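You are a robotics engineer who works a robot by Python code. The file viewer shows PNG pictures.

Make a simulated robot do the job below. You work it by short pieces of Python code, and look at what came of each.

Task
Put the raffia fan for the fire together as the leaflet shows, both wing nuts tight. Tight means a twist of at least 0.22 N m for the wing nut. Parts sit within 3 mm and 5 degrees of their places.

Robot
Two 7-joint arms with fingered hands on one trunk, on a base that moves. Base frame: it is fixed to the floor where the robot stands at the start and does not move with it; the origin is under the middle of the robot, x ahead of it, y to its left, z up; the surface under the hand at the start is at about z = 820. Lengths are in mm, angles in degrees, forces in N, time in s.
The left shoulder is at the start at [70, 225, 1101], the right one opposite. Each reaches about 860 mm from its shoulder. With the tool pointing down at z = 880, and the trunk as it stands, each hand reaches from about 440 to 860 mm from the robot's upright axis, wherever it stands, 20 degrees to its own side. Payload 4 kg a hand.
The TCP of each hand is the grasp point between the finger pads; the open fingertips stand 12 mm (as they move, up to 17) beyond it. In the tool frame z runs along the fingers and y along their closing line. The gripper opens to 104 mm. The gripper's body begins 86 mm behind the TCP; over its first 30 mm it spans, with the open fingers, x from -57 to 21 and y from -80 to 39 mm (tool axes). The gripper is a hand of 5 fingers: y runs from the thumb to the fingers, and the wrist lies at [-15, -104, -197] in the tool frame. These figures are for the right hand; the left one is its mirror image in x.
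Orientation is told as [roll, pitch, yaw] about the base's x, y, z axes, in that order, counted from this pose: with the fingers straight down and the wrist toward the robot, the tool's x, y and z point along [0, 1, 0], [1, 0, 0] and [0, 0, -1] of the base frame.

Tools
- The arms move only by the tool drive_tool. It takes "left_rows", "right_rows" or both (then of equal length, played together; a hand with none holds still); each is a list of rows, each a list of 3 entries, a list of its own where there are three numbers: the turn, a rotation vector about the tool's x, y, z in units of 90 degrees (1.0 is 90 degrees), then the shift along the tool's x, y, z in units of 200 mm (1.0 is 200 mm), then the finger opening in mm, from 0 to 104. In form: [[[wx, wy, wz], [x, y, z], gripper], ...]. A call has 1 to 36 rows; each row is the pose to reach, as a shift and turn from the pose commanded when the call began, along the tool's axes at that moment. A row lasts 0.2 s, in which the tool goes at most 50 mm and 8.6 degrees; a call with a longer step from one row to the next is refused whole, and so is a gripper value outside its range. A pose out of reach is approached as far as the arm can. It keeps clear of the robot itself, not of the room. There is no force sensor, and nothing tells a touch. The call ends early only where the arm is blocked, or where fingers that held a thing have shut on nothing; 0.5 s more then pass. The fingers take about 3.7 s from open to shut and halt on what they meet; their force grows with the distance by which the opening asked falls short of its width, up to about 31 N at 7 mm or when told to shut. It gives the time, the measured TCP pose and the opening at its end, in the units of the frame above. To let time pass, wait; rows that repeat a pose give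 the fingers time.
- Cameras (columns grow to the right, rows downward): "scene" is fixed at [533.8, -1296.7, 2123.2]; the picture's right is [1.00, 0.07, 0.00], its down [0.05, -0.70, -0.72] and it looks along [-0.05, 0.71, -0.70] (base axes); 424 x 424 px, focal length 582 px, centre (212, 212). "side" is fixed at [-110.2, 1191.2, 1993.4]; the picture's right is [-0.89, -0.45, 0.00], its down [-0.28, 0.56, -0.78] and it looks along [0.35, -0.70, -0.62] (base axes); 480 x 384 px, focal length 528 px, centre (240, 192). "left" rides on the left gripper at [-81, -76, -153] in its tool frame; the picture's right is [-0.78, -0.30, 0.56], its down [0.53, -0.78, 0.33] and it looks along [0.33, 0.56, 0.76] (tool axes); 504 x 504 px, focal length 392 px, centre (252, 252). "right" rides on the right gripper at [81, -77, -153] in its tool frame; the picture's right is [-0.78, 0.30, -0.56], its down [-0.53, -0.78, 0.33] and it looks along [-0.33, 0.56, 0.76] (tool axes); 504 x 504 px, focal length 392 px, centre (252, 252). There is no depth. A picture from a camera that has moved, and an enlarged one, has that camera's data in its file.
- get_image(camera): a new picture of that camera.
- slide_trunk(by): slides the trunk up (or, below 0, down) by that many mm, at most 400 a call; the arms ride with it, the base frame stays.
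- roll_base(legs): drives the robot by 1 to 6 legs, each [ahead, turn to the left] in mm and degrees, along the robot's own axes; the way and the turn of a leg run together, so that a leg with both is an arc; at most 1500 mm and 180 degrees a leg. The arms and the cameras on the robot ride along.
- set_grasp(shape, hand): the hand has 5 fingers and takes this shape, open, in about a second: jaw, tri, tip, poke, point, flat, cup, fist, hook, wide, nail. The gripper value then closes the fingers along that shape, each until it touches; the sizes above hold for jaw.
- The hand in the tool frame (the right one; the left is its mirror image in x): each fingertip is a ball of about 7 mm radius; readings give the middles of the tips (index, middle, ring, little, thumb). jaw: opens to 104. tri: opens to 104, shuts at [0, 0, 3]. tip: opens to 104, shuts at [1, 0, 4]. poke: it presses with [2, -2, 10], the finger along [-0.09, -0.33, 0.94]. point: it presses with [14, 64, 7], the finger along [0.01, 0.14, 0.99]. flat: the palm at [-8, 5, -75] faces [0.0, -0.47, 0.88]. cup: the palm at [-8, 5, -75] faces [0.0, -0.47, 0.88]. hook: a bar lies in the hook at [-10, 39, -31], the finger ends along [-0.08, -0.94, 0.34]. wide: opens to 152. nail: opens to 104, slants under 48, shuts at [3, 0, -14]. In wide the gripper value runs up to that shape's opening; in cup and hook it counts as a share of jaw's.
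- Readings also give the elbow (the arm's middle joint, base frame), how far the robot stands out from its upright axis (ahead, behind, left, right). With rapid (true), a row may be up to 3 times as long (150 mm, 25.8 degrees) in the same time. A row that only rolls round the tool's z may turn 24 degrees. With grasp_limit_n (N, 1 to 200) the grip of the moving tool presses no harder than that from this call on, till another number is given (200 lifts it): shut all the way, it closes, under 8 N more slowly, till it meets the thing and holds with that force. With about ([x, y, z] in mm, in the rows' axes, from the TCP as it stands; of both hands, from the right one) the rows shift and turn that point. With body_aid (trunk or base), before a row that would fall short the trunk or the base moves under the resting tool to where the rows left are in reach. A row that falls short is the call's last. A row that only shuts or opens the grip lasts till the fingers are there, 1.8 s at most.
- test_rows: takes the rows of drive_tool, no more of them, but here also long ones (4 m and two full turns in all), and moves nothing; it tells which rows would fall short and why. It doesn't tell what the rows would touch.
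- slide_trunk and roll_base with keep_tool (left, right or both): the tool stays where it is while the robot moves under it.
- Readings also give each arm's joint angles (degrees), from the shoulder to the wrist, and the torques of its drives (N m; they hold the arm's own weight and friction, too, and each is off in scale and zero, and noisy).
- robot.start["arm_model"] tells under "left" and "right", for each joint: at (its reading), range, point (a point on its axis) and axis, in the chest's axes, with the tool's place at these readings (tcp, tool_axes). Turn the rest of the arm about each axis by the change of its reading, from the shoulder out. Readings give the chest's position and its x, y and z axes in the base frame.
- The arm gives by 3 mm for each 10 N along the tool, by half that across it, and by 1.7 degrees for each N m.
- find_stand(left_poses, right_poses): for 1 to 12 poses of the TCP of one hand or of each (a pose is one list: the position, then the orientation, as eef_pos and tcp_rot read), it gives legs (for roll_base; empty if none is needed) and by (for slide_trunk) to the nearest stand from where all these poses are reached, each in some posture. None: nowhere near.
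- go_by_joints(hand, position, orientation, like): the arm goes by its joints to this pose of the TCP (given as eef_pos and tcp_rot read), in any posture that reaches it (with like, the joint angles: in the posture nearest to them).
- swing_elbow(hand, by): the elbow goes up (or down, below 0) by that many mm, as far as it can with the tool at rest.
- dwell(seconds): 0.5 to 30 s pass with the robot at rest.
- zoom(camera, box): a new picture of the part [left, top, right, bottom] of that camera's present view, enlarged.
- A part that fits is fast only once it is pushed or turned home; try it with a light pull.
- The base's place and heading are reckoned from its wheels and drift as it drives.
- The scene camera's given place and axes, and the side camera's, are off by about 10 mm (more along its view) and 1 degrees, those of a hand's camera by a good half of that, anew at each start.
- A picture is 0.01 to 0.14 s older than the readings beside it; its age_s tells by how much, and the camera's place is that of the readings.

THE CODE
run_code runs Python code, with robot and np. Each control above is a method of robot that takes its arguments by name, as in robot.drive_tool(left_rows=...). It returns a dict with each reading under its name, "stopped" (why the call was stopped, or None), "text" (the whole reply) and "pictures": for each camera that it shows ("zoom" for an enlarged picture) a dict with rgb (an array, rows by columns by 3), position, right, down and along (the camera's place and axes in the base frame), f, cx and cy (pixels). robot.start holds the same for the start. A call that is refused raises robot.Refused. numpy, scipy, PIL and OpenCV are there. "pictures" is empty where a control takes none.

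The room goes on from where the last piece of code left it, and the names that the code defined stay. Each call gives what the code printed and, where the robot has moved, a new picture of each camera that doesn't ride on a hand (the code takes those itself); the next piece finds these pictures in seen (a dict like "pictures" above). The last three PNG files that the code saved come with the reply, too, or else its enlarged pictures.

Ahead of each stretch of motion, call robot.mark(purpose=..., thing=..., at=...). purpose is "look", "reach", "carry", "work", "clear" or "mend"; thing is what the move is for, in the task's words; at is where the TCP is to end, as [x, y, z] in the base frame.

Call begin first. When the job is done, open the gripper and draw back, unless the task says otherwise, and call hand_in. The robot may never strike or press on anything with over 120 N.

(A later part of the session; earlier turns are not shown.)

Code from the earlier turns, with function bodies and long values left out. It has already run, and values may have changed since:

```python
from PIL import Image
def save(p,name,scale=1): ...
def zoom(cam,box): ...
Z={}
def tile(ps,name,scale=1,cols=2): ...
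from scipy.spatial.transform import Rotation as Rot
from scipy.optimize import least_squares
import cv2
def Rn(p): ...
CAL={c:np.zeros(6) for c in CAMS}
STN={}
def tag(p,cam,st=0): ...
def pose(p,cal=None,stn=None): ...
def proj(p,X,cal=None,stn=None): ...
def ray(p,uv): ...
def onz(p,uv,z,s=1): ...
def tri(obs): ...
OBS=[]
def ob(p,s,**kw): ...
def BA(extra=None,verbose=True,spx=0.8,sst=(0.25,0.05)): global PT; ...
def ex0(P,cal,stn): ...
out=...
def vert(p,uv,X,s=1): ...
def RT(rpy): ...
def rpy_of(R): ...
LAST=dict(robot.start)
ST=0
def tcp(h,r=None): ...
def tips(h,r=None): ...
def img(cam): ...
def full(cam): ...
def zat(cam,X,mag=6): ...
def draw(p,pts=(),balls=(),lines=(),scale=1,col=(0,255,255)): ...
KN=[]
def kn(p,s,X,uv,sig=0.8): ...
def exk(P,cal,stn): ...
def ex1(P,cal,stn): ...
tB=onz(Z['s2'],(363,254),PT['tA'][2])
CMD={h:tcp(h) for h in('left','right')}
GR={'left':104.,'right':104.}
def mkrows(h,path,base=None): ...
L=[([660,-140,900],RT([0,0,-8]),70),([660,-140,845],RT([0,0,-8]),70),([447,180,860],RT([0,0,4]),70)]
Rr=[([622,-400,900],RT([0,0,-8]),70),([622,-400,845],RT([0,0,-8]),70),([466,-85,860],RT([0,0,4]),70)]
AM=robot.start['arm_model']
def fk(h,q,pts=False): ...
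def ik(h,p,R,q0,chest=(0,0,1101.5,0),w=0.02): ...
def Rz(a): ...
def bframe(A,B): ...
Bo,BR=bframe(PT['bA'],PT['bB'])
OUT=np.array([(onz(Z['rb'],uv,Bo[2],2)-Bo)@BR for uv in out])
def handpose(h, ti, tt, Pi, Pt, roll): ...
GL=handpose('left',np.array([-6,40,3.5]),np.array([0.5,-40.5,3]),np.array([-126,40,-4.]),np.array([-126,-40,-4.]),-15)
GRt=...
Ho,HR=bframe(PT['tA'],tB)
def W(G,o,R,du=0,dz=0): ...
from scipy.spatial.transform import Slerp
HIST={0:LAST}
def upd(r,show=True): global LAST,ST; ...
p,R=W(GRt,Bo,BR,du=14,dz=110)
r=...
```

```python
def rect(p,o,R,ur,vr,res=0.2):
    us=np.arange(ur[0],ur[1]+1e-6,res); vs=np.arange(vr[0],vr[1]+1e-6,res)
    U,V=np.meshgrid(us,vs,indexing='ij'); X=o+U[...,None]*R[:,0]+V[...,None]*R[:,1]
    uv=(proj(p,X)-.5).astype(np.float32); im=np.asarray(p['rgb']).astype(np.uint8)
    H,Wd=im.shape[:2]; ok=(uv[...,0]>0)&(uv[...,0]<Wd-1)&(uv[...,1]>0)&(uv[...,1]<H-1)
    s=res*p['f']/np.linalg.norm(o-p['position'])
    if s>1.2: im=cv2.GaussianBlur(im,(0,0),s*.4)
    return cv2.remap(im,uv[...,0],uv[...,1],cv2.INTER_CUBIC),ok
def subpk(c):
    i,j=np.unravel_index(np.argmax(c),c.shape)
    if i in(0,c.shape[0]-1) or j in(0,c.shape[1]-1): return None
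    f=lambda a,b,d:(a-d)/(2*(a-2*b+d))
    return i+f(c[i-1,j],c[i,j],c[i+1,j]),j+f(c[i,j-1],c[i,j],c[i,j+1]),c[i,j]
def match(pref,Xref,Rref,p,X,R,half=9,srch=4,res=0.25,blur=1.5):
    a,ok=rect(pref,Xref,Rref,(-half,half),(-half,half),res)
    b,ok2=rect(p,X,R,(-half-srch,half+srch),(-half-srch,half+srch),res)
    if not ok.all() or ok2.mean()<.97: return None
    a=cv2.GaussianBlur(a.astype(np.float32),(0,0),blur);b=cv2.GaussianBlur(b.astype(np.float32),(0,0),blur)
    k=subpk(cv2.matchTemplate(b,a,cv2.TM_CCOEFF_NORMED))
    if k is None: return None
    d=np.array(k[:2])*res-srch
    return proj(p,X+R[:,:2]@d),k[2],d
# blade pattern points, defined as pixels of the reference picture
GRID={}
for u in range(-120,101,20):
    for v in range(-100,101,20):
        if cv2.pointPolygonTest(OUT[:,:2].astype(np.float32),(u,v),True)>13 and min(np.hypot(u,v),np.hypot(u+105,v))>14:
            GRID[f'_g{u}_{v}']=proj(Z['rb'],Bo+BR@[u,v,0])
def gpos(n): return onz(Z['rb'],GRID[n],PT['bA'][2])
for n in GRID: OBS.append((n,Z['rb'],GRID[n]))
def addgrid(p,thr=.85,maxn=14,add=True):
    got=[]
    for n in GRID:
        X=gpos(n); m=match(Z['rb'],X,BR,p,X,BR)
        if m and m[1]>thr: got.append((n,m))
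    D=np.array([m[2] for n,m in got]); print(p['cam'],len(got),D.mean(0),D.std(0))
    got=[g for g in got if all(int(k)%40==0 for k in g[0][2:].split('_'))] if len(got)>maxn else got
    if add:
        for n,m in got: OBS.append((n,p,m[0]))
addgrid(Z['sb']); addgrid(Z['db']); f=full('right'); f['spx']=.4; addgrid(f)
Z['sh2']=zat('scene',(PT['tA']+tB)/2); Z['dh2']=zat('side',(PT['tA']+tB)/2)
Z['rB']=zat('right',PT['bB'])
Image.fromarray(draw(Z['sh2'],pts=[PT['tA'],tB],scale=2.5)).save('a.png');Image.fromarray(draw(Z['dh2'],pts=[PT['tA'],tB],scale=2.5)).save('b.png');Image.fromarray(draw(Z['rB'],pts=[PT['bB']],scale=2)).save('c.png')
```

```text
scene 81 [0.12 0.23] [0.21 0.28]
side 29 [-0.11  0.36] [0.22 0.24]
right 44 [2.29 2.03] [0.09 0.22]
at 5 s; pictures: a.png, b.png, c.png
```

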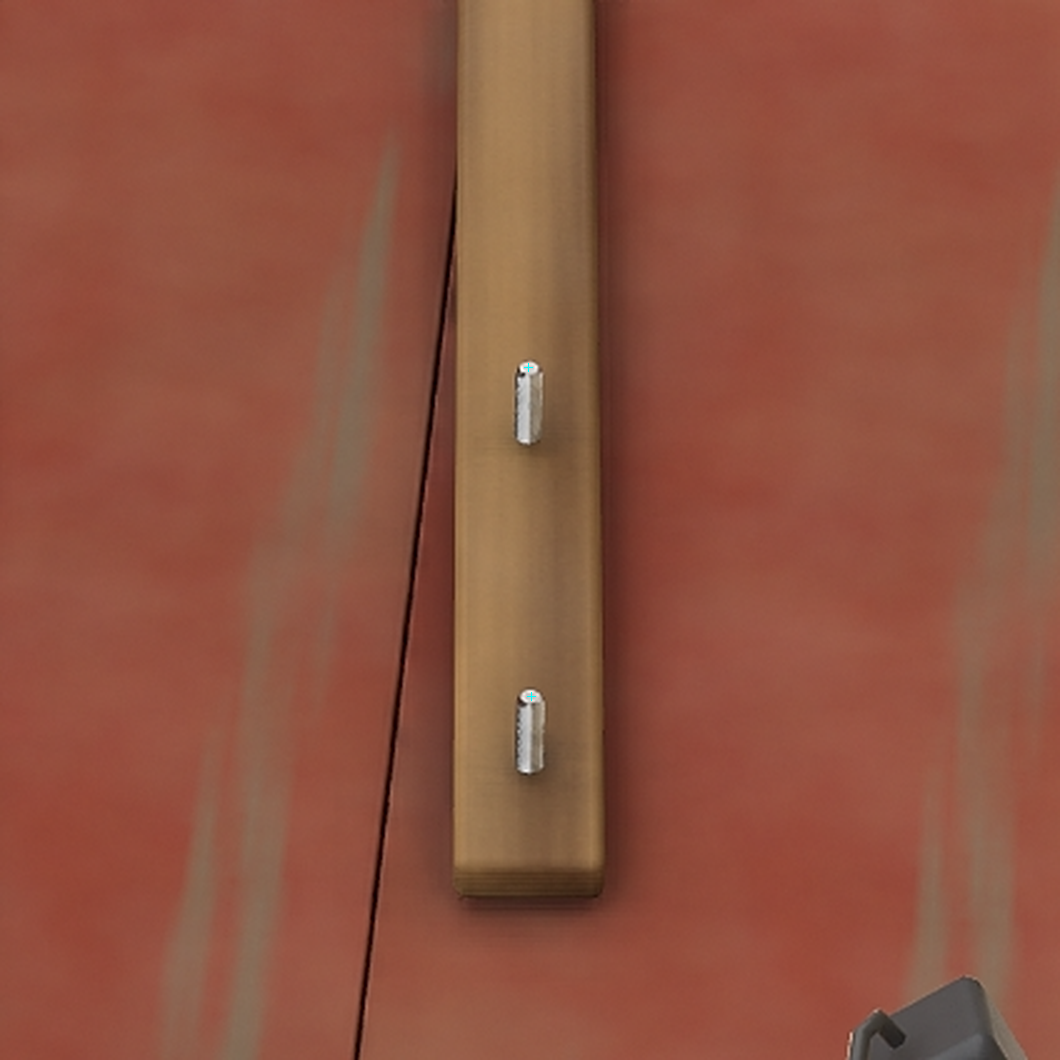

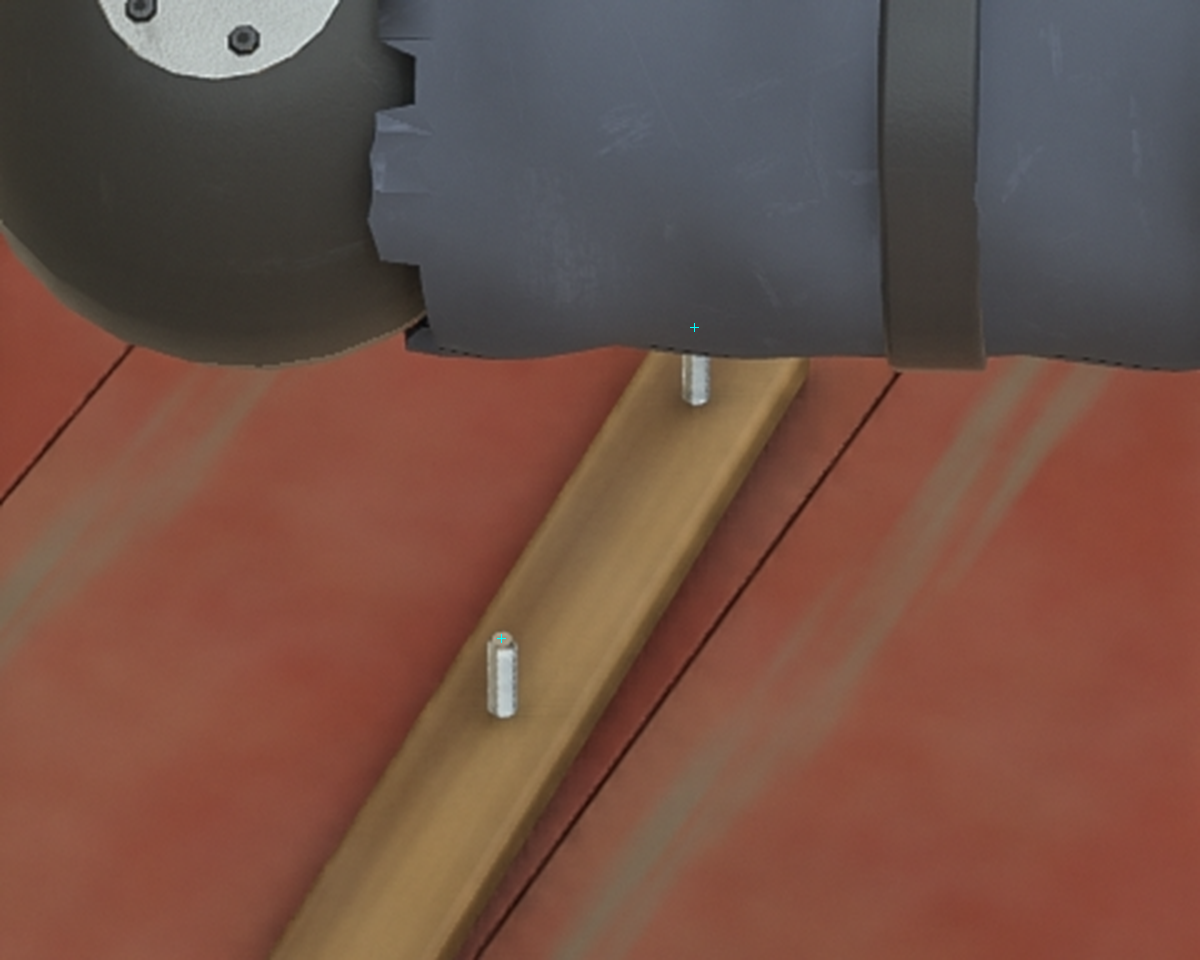

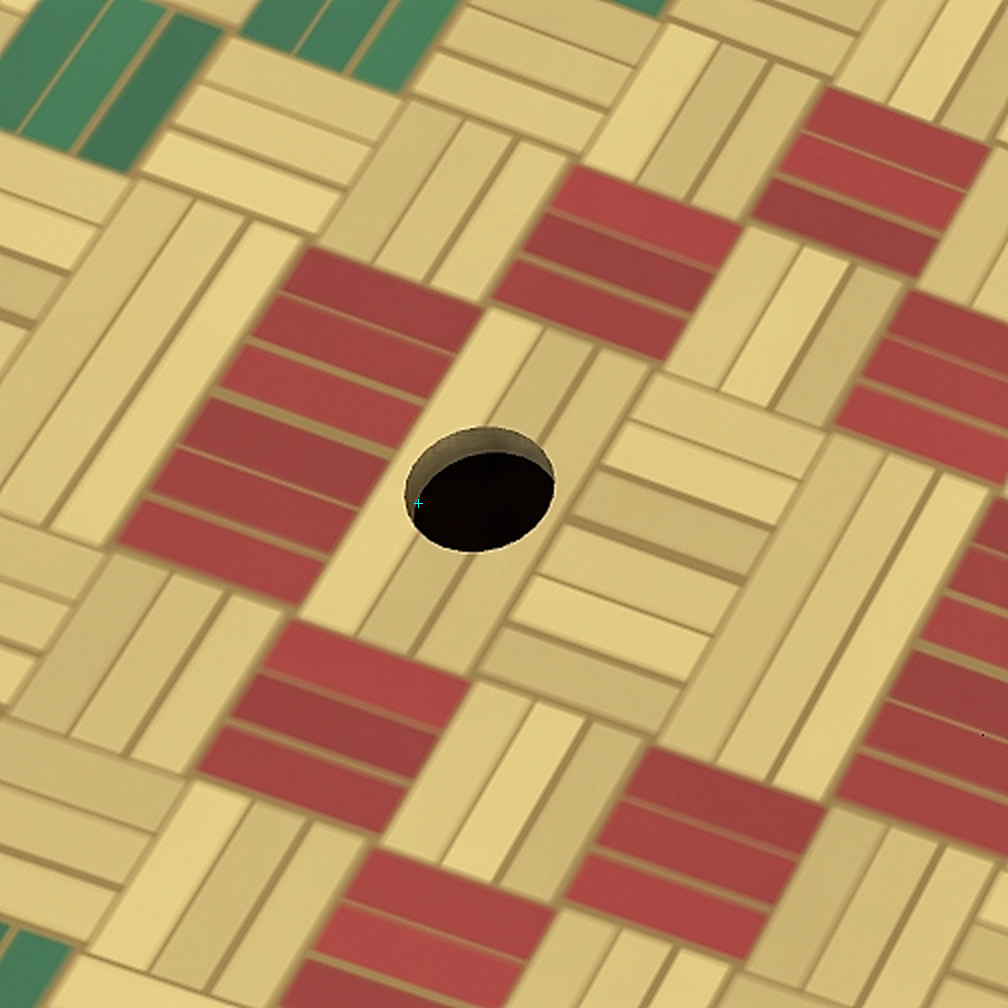

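```python
ob(Z['s2'],1,tB=(363,254)); ob(Z['sh2'],2.5,tA=(529.5,368),tB=(531.5,696.5)); ob(Z['dh2'],2.5,tA=(502,638.5)); ob(Z['rB'],2,bB=(479.5,489))
def ex1(P,cal,stn):
    zs=np.array([P[n][2] for n in('sA','sB','c1','c2','c3','c4')]); zb=np.array([P[n][2] for n in P if n in('bA','bB','bm','bp') or n.startswith('_g')])
    d=lambda a,b:np.linalg.norm(P[a]-P[b])
    return np.concatenate([(zs-zs.mean())/.1,(zb-zb.mean())/.1,np.array([P['n1'][2]-P['n2'][2],P['tA'][2]-P['tB'][2],d('tA','tB')-d('bA','bB'),d('sA','sB')-d('bA','bB')])/.1,exk(P,cal,stn)])
BA(ex1,sst=(.4,.06))
def sm(t): return t*t*(3-2*t)
def seg(a,b,n,ease=sm):
    S=Slerp([0,1],Rot.from_matrix([a[1],b[1]])); out=[]
    for k in range(1,n+1):
        s=ease(k/n); out.append((a[0]+(np.array(b[0])-a[0])*s,S(min(max(s,0),1)).as_matrix(),a[2]+(b[2]-a[2])*k/n))
    return out
def cur(h): return (CMD[h][0],CMD[h][1],GR[h])
def bez(h,ctrl,R,g,n,a=None,ease=sm):
    a=a or cur(h); P=[a[0]]+[np.array(c,float) for c in ctrl]; base=seg(a,(P[-1],R,g),n,ease); out=[]
    for k in range(1,n+1):
        s=ease(k/n); Q=P
        while len(Q)>1: Q=[Q[i]*(1-s)+Q[i+1]*s for i in range(len(Q)-1)]
        out.append((Q[0],base[k-1][1],base[k-1][2]))
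    return out
def test(left=None,right=None):
    kw={h+'_rows':mkrows(h,P) for h,P in(('left',left),('right',right)) if P}
    t=robot.test_rows(**kw)['text']; print('\n'.join(l for l in t.split('\n') if 'fingertips' not in l)); return 'would fall short' not in t
def drive(left=None,right=None,show=True,**k):
    kw={h+'_rows':mkrows(h,P) for h,P in(('left',left),('right',right)) if P}
    r=robot.drive_tool(**kw,**k)
    for h,P in(('left',left),('right',right)):
        if P: CMD[h]=(np.array(P[-1][0],float),P[-1][1]); GR[h]=P[-1][2]
    upd(r,show)
    if r['stopped']: print(r['text'])
    return r
Bo,BR=bframe(PT['bA'],PT['bB'])
p,R=W(GL,Bo,BR,du=-12,dz=100)
PL=seg(cur('left'),(p,R,66),13)
if test(left=PL):
    robot.mark(purpose='reach',thing='fan blade',at=list(map(float,p)))
    r=drive(left=PL); print(r['text']); print(r['pictures'].keys())
    save(full('left'),'a.png',2)
```

```text
scene [-10.89  -0.57   3.63  -1.12  -0.43  -0.53] +- [3.65 3.01 3.   0.11 0.13 0.09]
side [ 0.68  1.85 -4.52 -0.03  0.48 -0.62] +- [3.26 3.17 3.85 0.11 0.11 0.11]
left [-6.6   2.89  2.33 -0.15  0.27  0.21] +- [1.01 0.96 1.18 0.2  0.21 0.18]
right [-2.19  0.23 -7.62 -0.54 -0.5   0.6 ] +- [0.7  0.75 0.75 0.14 0.14 0.11]
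bA [ 648.48 -172.17  845.65] +- [0.79 0.65 0.92] [0.3, 0.3]
bB [ 633.81 -276.17  845.65] +- [0.73 0.61 0.92] [0.2, 0.1, 0.1]
bm [ 630.22 -139.4   845.64] +- [0.77 0.71 0.92] [0.8, 0.4]
bp [ 674.75 -145.39  845.65] +- [0.84 0.75 0.92] [0.3, 0.1]
c1 [ 507.13 -183.05  849.61] +- [0.63 0.56 0.84] [0.1, 0.4, 0.1]
c2 [ 480.08 -179.04  849.6 ] +- [0.61 0.56 0.84] [0.3, 0.1, 0.7]
c3 [ 459.52 -326.93  849.57] +- [0.65 0.63 0.85] [0.9, 0.4, 0.6, 1.1]
c4 [ 486.19 -330.96  849.62] +- [0.69 0.65 0.85] [0.0, 1.2, 1.0]
n1 [ 421.64 -261.14  828.18] +- [0.65 0.57 0.97] [0.7, 0.1, 0.2]
n2 [ 324.97 -310.38  828.18] +- [0.7  0.66 0.97] [0.4, 0.3, 0.1]
sA [ 490.6  -203.01  849.6 ] +- [0.62 0.55 0.85] [0.3, 0.2, 0.1]
sB [ 475.94 -307.01  849.61] +- [0.65 0.58 0.85] [0.2, 0.3, 0.2, 0.4]
tA [440.81 148.92 851.6 ] +- [0.76 0.74 0.92] [0.1, 0.2, 0.3, 0.2, 0.1]
tB [448.49  44.17 851.6 ] +- [0.75 0.69 0.92] [0.1, 0.2]
cost 37.938925408537926 309
every row is in reach
t 7.9 stopped None chest [0.2, -0.2, 1211.6] ST 3
left [653.5, -135.8, 946.7] [-15.2, -0.1, -3.5] gap 67.8 err [-0.05  0.25  2.63] [-0.21 -0.09 -0.02] q [ 72.  -1. -75.  63.  41. -64.  67.]
right [615.1, -399.6, 953.6] [14.9, -0.1, -11.1] gap 103.7 err [ 0.52  0.12 -1.16] [-0.12 -0.08 -0.02] q [ 48.  64. -45.  88.  66. -57.  35.]
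t: 7.9
left_eef_pos: [653.5, -135.8, 946.7]
left_tcp_rot: [-15.2, -0.1, -3.5]
left_finger_gap: 67.8
left_shape: jaw
left_fingertips: [[-6.0, 40.5, 3.6], [11.2, 39.7, 4.3], [26.7, 40.3, 0.1], [43.3, 41.8, -11.5], [-0.7, -41.7, 3.2]]
left_joint angles: [71.9, -1.3, -75.0, 62.8, 40.8, -64.2, 67.3]
left_joint torques: [19.29, -2.01, 5.34, 2.98, -0.53, 0.74, 0.11]
left_elbow: [384.2, 197.6, 1113.5]
right_eef_pos: [615.1, -399.6, 953.6]
right_tcp_rot: [14.9, -0.1, -11.1]
right_finger_gap: 103.7
right_shape: jaw
right_fingertips: [[6.1, 58.3, 2.7], [-10.6, 58.6, 4.5], [-27.8, 58.9, -0.1], [-42.8, 56.5, -19.0], [0.2, -58.2, 2.6]]
right_joint angles: [48.1, 63.6, -44.6, 88.4, 65.6, -56.7, 34.6]
right_joint torques: [12.43, 7.23, 6.85, 2.23, -0.14, 0.85, -0.02]
right_elbow: [197.2, -516.1, 1115.5]
left joints allow a turn about the tool's z of: [80.0, -40.0]
trunk travel left (down, up): [-706.0, 234.0]
robot x, y, heading: [0.6, -3.5, 0.1]
stands out: [725.0, 270.0, 308.0, 586.0]
chest position: [0.2, -0.2, 1211.6]
chest axes: [[1.0, 0.0, -0.0001], [0.0, 1.0, 0.0002], [0.0001, -0.0002, 1.0]]
dict_keys([])
at 8 s; pictures: scene, side, a.png
```

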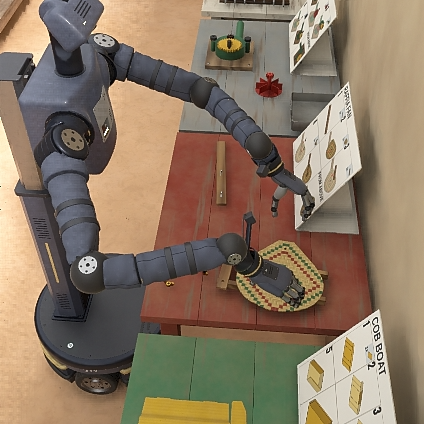

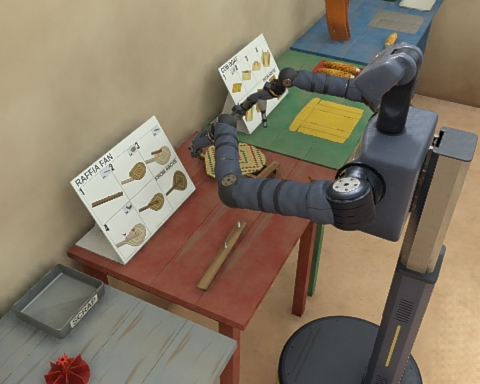

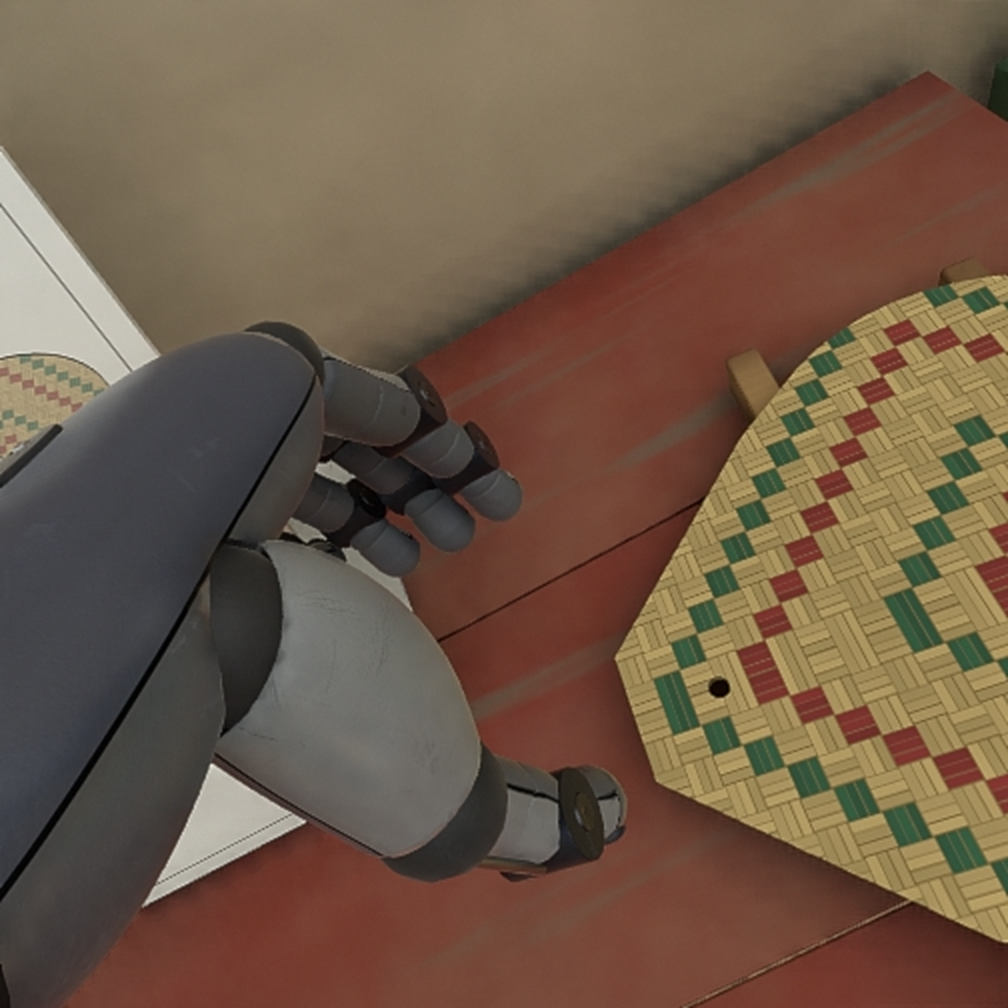

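```python
CMD['left']=(CMD['left'][0]+[0,.4,2.3],CMD['left'][1])
for h in('left','right'):
    f=full(h); f['spx']=.4; addgrid(f)
Z['lA']=zat('left',PT['bA']+[0,12,0],4); Z['dh3']=zat('side',(PT['tA']+tB)/2)
T=tips('left'); Z['lf']=zat('left',T[1],5)
Image.fromarray(draw(Z['lA'],pts=[PT['bA'],PT['bm'],PT['bp']],scale=2)).save('a.png');Image.fromarray(draw(Z['dh3'],pts=[PT['tA'],PT['tB']],scale=2.5)).save('b.png')
Image.fromarray(draw(Z['lf'],balls=[(t,7) for t in T],pts=T,scale=2)).save('c.png')
```

```text
left 28 [-0.8  2.2] [0.24 0.12]
right 46 [0.44 0.29] [0.09 0.18]
at 8 s; pictures: a.png, b.png, c.png
```

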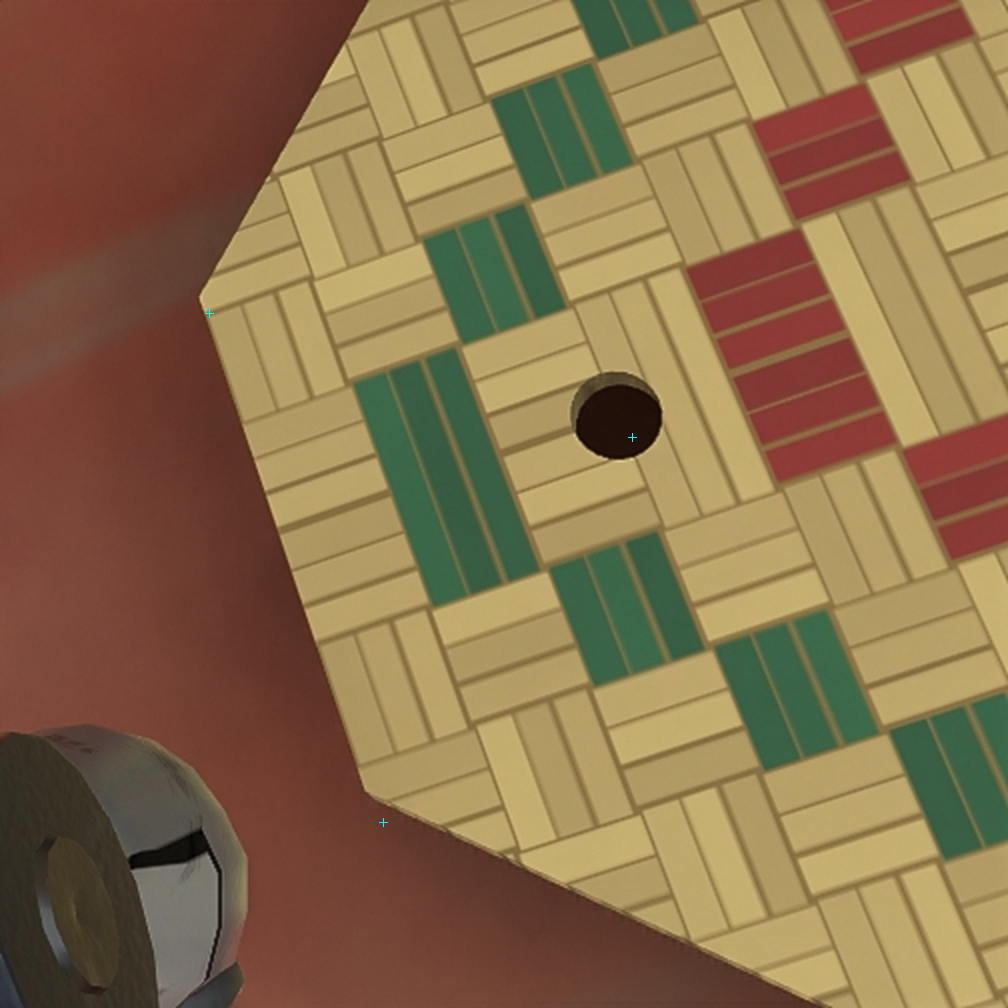

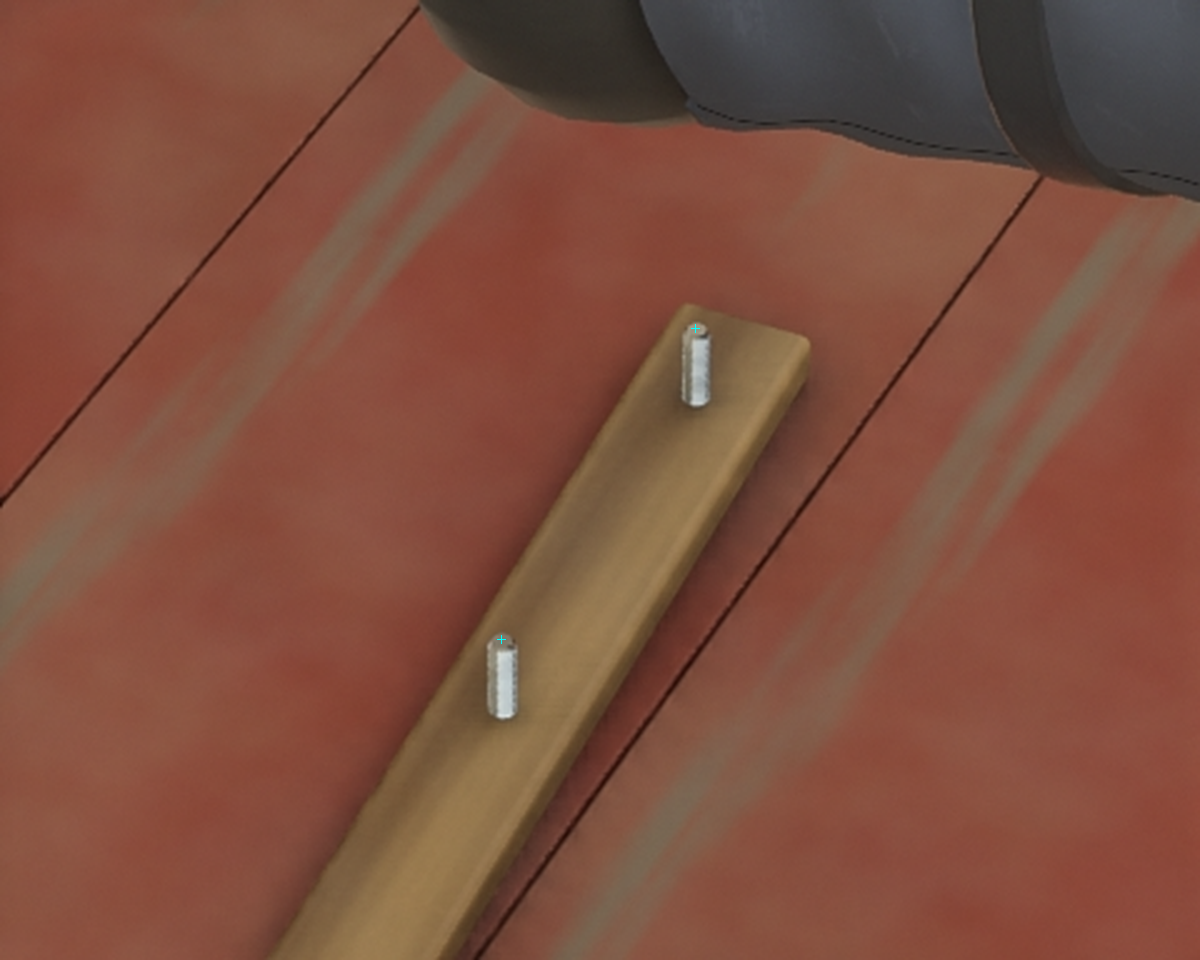

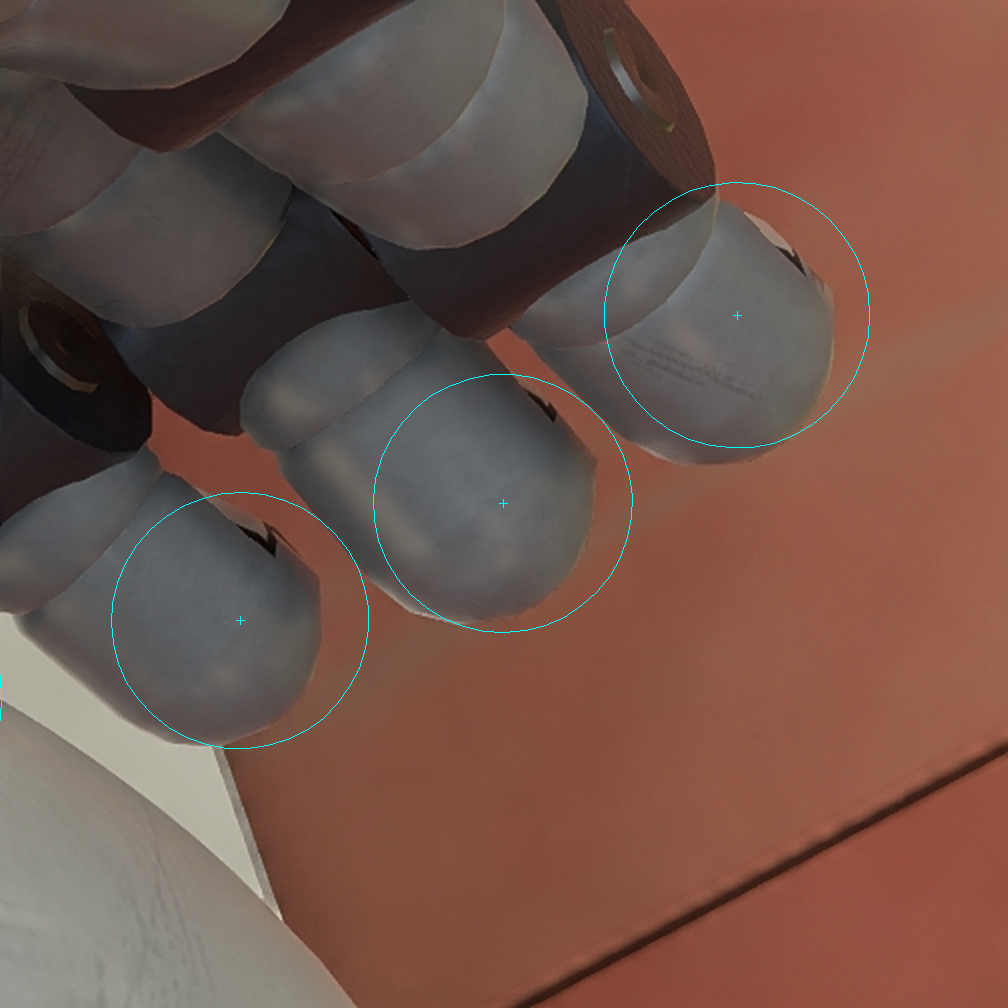

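```python
ob(Z['lA'],2,bA=(616.5,416),bp=(199,297),bm=(364,792)); ob(Z['dh3'],2.5,tA=(502,639.5),tB=(697,329))
for i,uv in enumerate([(706,338),(472,500),(200,625)]): kn(Z['lf'],2,T[i],uv,1.0)
BA(ex1,sst=(.4,.06)); print(exk(PT,CAL,STN))
Bo,BR=bframe(PT['bA'],PT['bB'])
def outline(p,angs,r0=100,r1=135):
    im=cv2.GaussianBlur(np.asarray(p['rgb']).astype(np.float32),(0,0),.6); res=[]
    for a in angs:
        rs=np.arange(r0,r1,.2); d=BR@[np.cos(np.radians(a)),np.sin(np.radians(a)),0]
        uv=(proj(p,Bo+rs[:,None]*d)-.5).astype(np.float32); c=cv2.remap(im,uv[None,:,0],uv[None,:,1],cv2.INTER_LINEAR)[0]
        bg=c[-8:].mean(0); dd=np.linalg.norm(c-bg,axis=1); k=np.nonzero(dd>70)[0]
        if len(k): res.append((a,round(rs[k[-1]],1)))
    return res
print([(a,float(b)) for a,b in outline(full('right'),range(-40,41,4))])
tl=np.array(LAST['left_fingertips']); tr=np.array(LAST['right_fingertips'])
GL=handpose('left',tl[0],tl[4],np.array([-124.8,41.1,-4.]),np.array([-124.8,-41.1,-4.]),-15)
GRt=handpose('right',tr[0],tr[4],np.array([108.5,58.5,-4.]),np.array([108.5,-58.5,-4.]),15)
pl_,Rl_=W(GL,Bo,BR,du=-8); pr_,Rr_=W(GRt,Bo,BR,du=6)
PL=seg(cur('left'),(pl_,Rl_,66),8); PR=seg(cur('right'),(pr_,Rr_,104),8)
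if test(PL,PR):
    robot.mark(purpose='reach',thing='fan blade',at=list(map(float,pr_)))
    r=drive(PL,PR)
    for h,n in(('left','a.png'),('right','b.png')):
        f=full(h); f['spx']=.4; addgrid(f); save(f,n,2); print(h,(tips(h)-Bo)@BR)
    save(zat('scene',Bo,3.5),'c.png',2)
```

```text
scene [-10.8   -1.77   0.02  -1.18  -0.42  -0.58] +- [3.44 2.92 2.68 0.11 0.12 0.08]
side [ 2.52  3.49 -5.9   0.02  0.41 -0.57] +- [2.77 2.69 3.54 0.09 0.09 0.1 ]
left [-5.84  3.78  1.08  0.03  0.28  0.28] +- [0.81 0.76 0.85 0.17 0.17 0.12]
right [-2.02  0.01 -7.58 -0.52 -0.4   0.59] +- [0.63 0.69 0.68 0.12 0.12 0.11]
bA [ 649.45 -172.75  845.17] +- [0.56 0.44 0.8 ] [0.3, 0.3, 0.2]
bB [ 634.77 -276.91  845.17] +- [0.58 0.45 0.8 ] [0.2, 0.1, 0.0]
bm [ 631.78 -139.77  845.15] +- [0.54 0.47 0.8 ] [0.1, 1.6, 0.4]
bp [ 675.59 -146.05  845.17] +- [0.58 0.48 0.8 ] [0.5, 0.3, 0.2]
c1 [ 507.87 -183.59  849.  ] +- [0.52 0.46 0.75] [0.0, 0.3, 0.2]
c2 [ 480.76 -179.57  848.99] +- [0.51 0.47 0.75] [0.3, 0.2, 0.6]
c3 [ 460.16 -327.72  848.96] +- [0.54 0.54 0.75] [1.0, 0.4, 0.6, 1.2]
c4 [ 486.9  -331.76  849.01] +- [0.57 0.55 0.75] [0.0, 1.2, 1.0]
n1 [ 422.26 -261.81  827.37] +- [0.53 0.49 0.87] [0.7, 0.1, 0.1]
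n2 [ 325.39 -311.11  827.36] +- [0.59 0.59 0.87] [0.6, 0.6, 0.1]
sA [ 491.3  -203.59  848.99] +- [0.52 0.45 0.75] [0.2, 0.2, 0.1]
sB [ 476.62 -307.74  849.  ] +- [0.53 0.49 0.75] [0.2, 0.2, 0.3, 0.4]
tA [441.26 148.75 850.96] +- [0.69 0.67 0.85] [0.3, 0.2, 0.3, 0.2, 0.0, 0.2]
tB [448.69  43.81 850.97] +- [0.62 0.61 0.85] [0.2, 0.4, 0.1]
cost 47.757050020161174 375
[-0.13  0.64 -0.3  -0.21 -1.56 -0.56 -0.28  1.27 -1.35  1.27  0.52 -2.01  0.01 -0.96 -1.11 -0.02  1.39  0.5  -5.71 -2.14 -2.   -0.62  1.5   0.38  0.43  0.77
 -0.64 -0.87  0.49  0.34  0.52 -1.69  0.67 -0.34  1.33 -0.79]
[(-40, 119.2), (-36, 117.8), (-32, 116.6), (-28, 115.4), (-24, 122.4), (-20, 111.8), (-16, 108.8), (-12, 114.6), (-8, 114.6), (-4, 104.8), (0, 104.6), (4, 104.8), (8, 114.8), (12, 114.2), (16, 108.4), (20, 111.4), (24, 103.6), (28, 115.2), (32, 116.2), (36, 117.4), (40, 119.0)]
every row is in reach
t 9.9 stopped None chest [0.1, -0.1, 1211.7] ST 4
left [654.9, -141.3, 842.4] [-15.0, 0.0, -4.5] gap 67.8 err [ 0.69  0.05 -1.18] [-0.   -0.   -0.12] q [ 68.  -5. -86.  51.  42. -49.  70.]
right [618.5, -395.2, 842.2] [14.8, 0.0, -11.1] gap 103.7 err [ 0.45 -1.26 -0.71] [-0.2   0.04 -0.27] q [ 40.  58. -48.  80.  60. -44.  33.]
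left 23 [1.21 0.31] [0.08 0.06]
left [[-132.86   41.85   -4.69]
 [-149.21   40.04   -9.82]
 [-165.28   39.65   -9.77]
 [-184.37   39.98   -2.87]
 [-133.03  -40.52   -5.68]]
right 34 [0.72 2.77] [0.52 0.7 ]
right [[115.96  58.96  -4.02]
 [131.64  58.42 -10.03]
 [149.43  57.76  -9.97]
 [168.61  54.33   4.47]
 [115.42 -57.68  -5.43]]
at 10 s; pictures: scene, side, a.png, b.png, c.png
```

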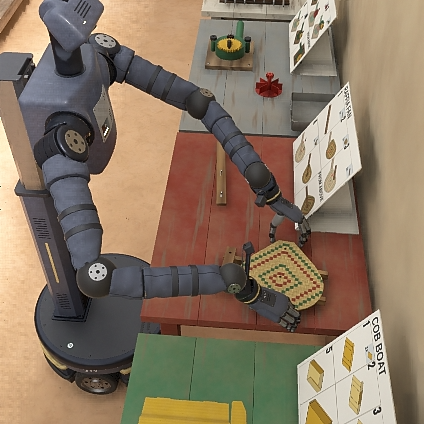

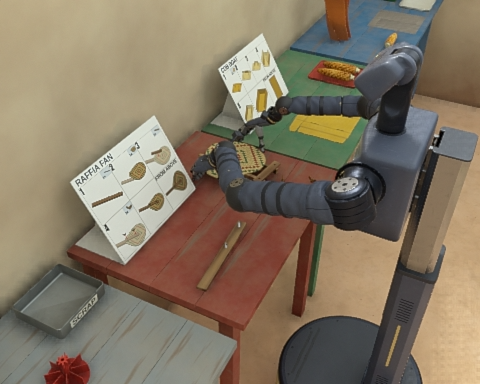

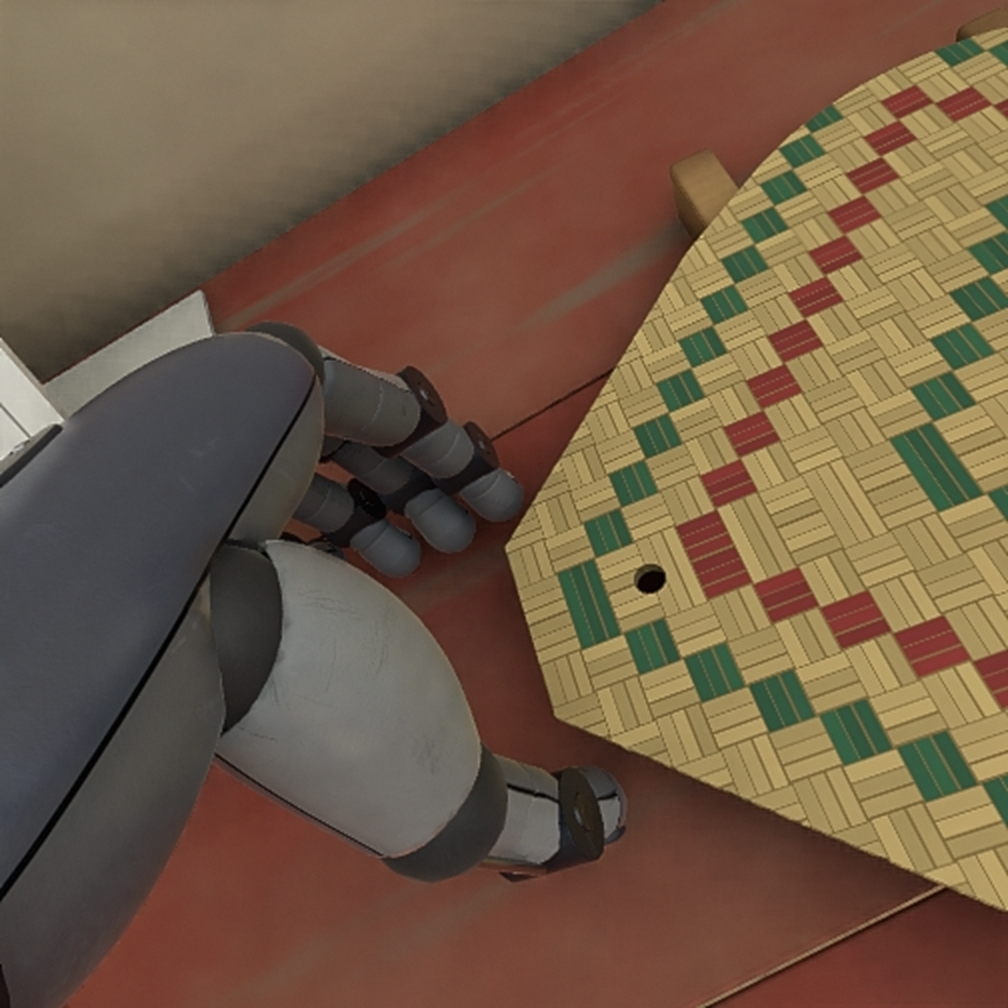

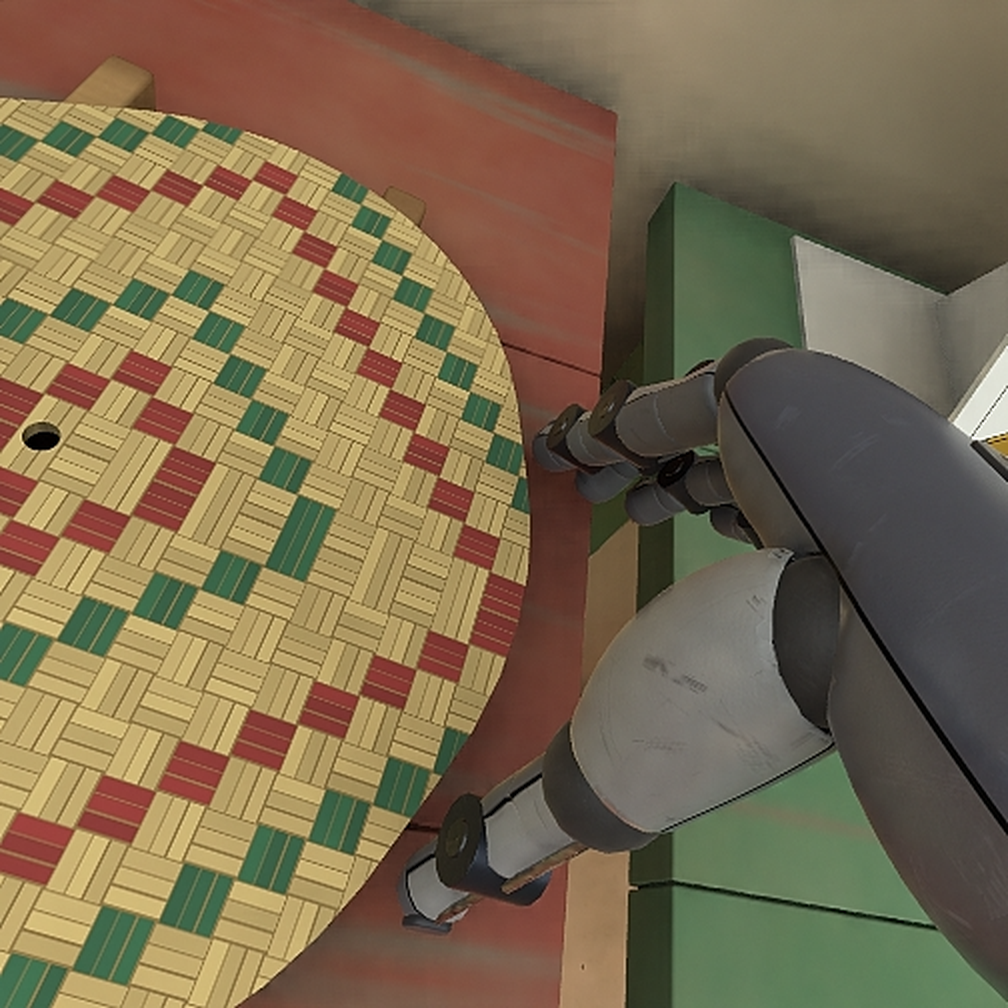

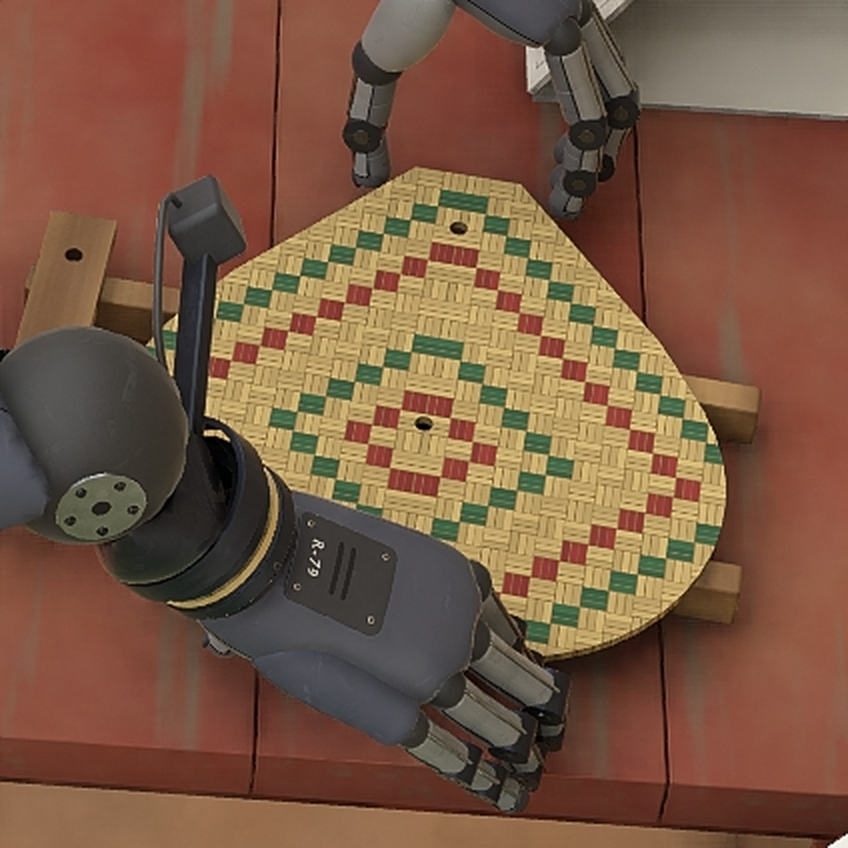

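```python
KN[9]=KN[9][:3]+(5.,)
BA(ex1,sst=(.4,.08)); print(exk(PT,CAL,STN))
for k,v in STN.items(): print(k,v)
Bo,BR=bframe(PT['bA'],PT['bB'])
for h in('left','right'):
    print(h,(tips(h)-Bo)@BR); p,R=tcp(h); f=full(h); print(R.T@(f['position']-p),R.T@f['Rn'])
a=zat('scene',tcp('left')[0]); b=zat('scene',tcp('right')[0])
Image.fromarray(draw(a,balls=[(t,7) for t in tips('left')],scale=2.2)).save('a.png');Image.fromarray(draw(b,balls=[(t,7) for t in tips('right')],scale=2.2)).save('b.png')
tile([draw(zat(h,tips(h)[i],4),balls=[(t,7) for t in tips(h)]) for h in('left','right') for i in(0,4)],'c.png')
```

```text
scene [-6.78  0.98  1.15 -1.1  -0.54 -0.58] +- [3.14 3.03 2.49 0.11 0.11 0.08]
side [ 2.8   5.04 -2.54  0.09  0.41 -0.6 ] +- [2.67 2.58 3.27 0.09 0.09 0.1 ]
left [-6.38  3.88  1.09  0.07  0.37  0.17] +- [0.64 0.59 0.77 0.14 0.15 0.12]
right [-2.84  0.34 -6.93 -0.47 -0.26  0.52] +- [0.61 0.62 0.66 0.12 0.12 0.11]
bA [ 649.51 -173.45  845.67] +- [0.52 0.41 0.74] [0.2, 0.3, 0.0]
bB [ 635.06 -277.51  845.67] +- [0.54 0.42 0.74] [0.2, 0.2, 0.1]
bm [ 631.83 -140.52  845.65] +- [0.5  0.43 0.74] [0.1, 1.7, 0.4]
bp [ 675.56 -146.76  845.67] +- [0.53 0.43 0.74] [0.5, 0.3, 0.2]
c1 [ 508.21 -184.33  849.37] +- [0.49 0.44 0.71] [0.1, 0.5, 0.0]
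c2 [ 481.15 -180.33  849.37] +- [0.47 0.45 0.71] [0.3, 0.0, 0.7]
c3 [ 460.76 -328.23  849.33] +- [0.5  0.52 0.71] [1.0, 0.4, 0.5, 1.2]
c4 [ 487.44 -332.26  849.38] +- [0.54 0.53 0.71] [0.1, 1.3, 1.1]
n1 [ 422.86 -262.46  827.84] +- [0.48 0.47 0.82] [0.7, 0.2, 0.1]
n2 [ 326.25 -311.68  827.83] +- [0.53 0.57 0.82] [0.4, 0.9, 0.2]
sA [ 491.7  -204.26  849.37] +- [0.48 0.42 0.71] [0.3, 0.3, 0.1]
sB [ 477.17 -308.3   849.38] +- [0.49 0.47 0.71] [0.1, 0.2, 0.2, 0.4]
tA [441.28 148.06 851.46] +- [0.61 0.63 0.81] [0.1, 0.2, 0.3, 0.1, 0.0, 0.2]
tB [448.78  43.25 851.46] +- [0.56 0.57 0.81] [0.1, 0.4, 0.2]
cost 47.79936812956297 421
[ 0.15  0.58 -0.06 -0.3  -1.37 -0.63 -0.13  1.27 -1.2   1.32  0.68 -1.67 -0.48 -1.53 -1.52 -0.65  0.12 -0.36 -1.12 -0.49 -1.39 -0.26  1.89  0.67  0.03  0.71
 -0.95 -0.86  0.12  0.33  0.3  -1.41  0.4  -0.07  1.02 -0.55]
('left', 0) [-0.28 -0.13  0.19  0.03 -0.04 -0.  ]
('right', 0) [ 0.22 -0.    0.19 -0.03  0.03  0.02]
('right', 2) [ 0.22 -0.24 -0.39  0.07  0.01  0.01]
('left', 3) [ 0.51 -0.01 -0.14 -0.02  0.08 -0.01]
('right', 3) [ 0.27 -0.23 -0.49  0.06  0.01  0.01]
('left', 4) [-0.25  0.18 -0.05 -0.01 -0.02  0.02]
('right', 4) [-1.05  0.52  0.73 -0.14 -0.07 -0.02]
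left [[-133.34   41.75   -5.19]
 [-149.69   39.97  -10.32]
 [-165.76   39.62  -10.27]
 [-184.85   39.99   -3.37]
 [-133.67  -40.62   -6.18]]
[ -81.85  -77.54 -152.82] [[-0.78  0.53  0.33]
 [-0.3  -0.78  0.56]
 [ 0.56  0.33  0.76]]
right [[115.52  58.36  -4.52]
 [131.2   57.78 -10.52]
 [148.99  57.09 -10.47]
 [168.16  53.61   3.97]
 [114.74 -58.28  -5.93]]
[  80.96  -77.77 -153.51] [[-0.78 -0.53 -0.33]
 [ 0.29 -0.78  0.56]
 [-0.56  0.34  0.76]]
at 10 s; pictures: a.png, b.png, c.png
```

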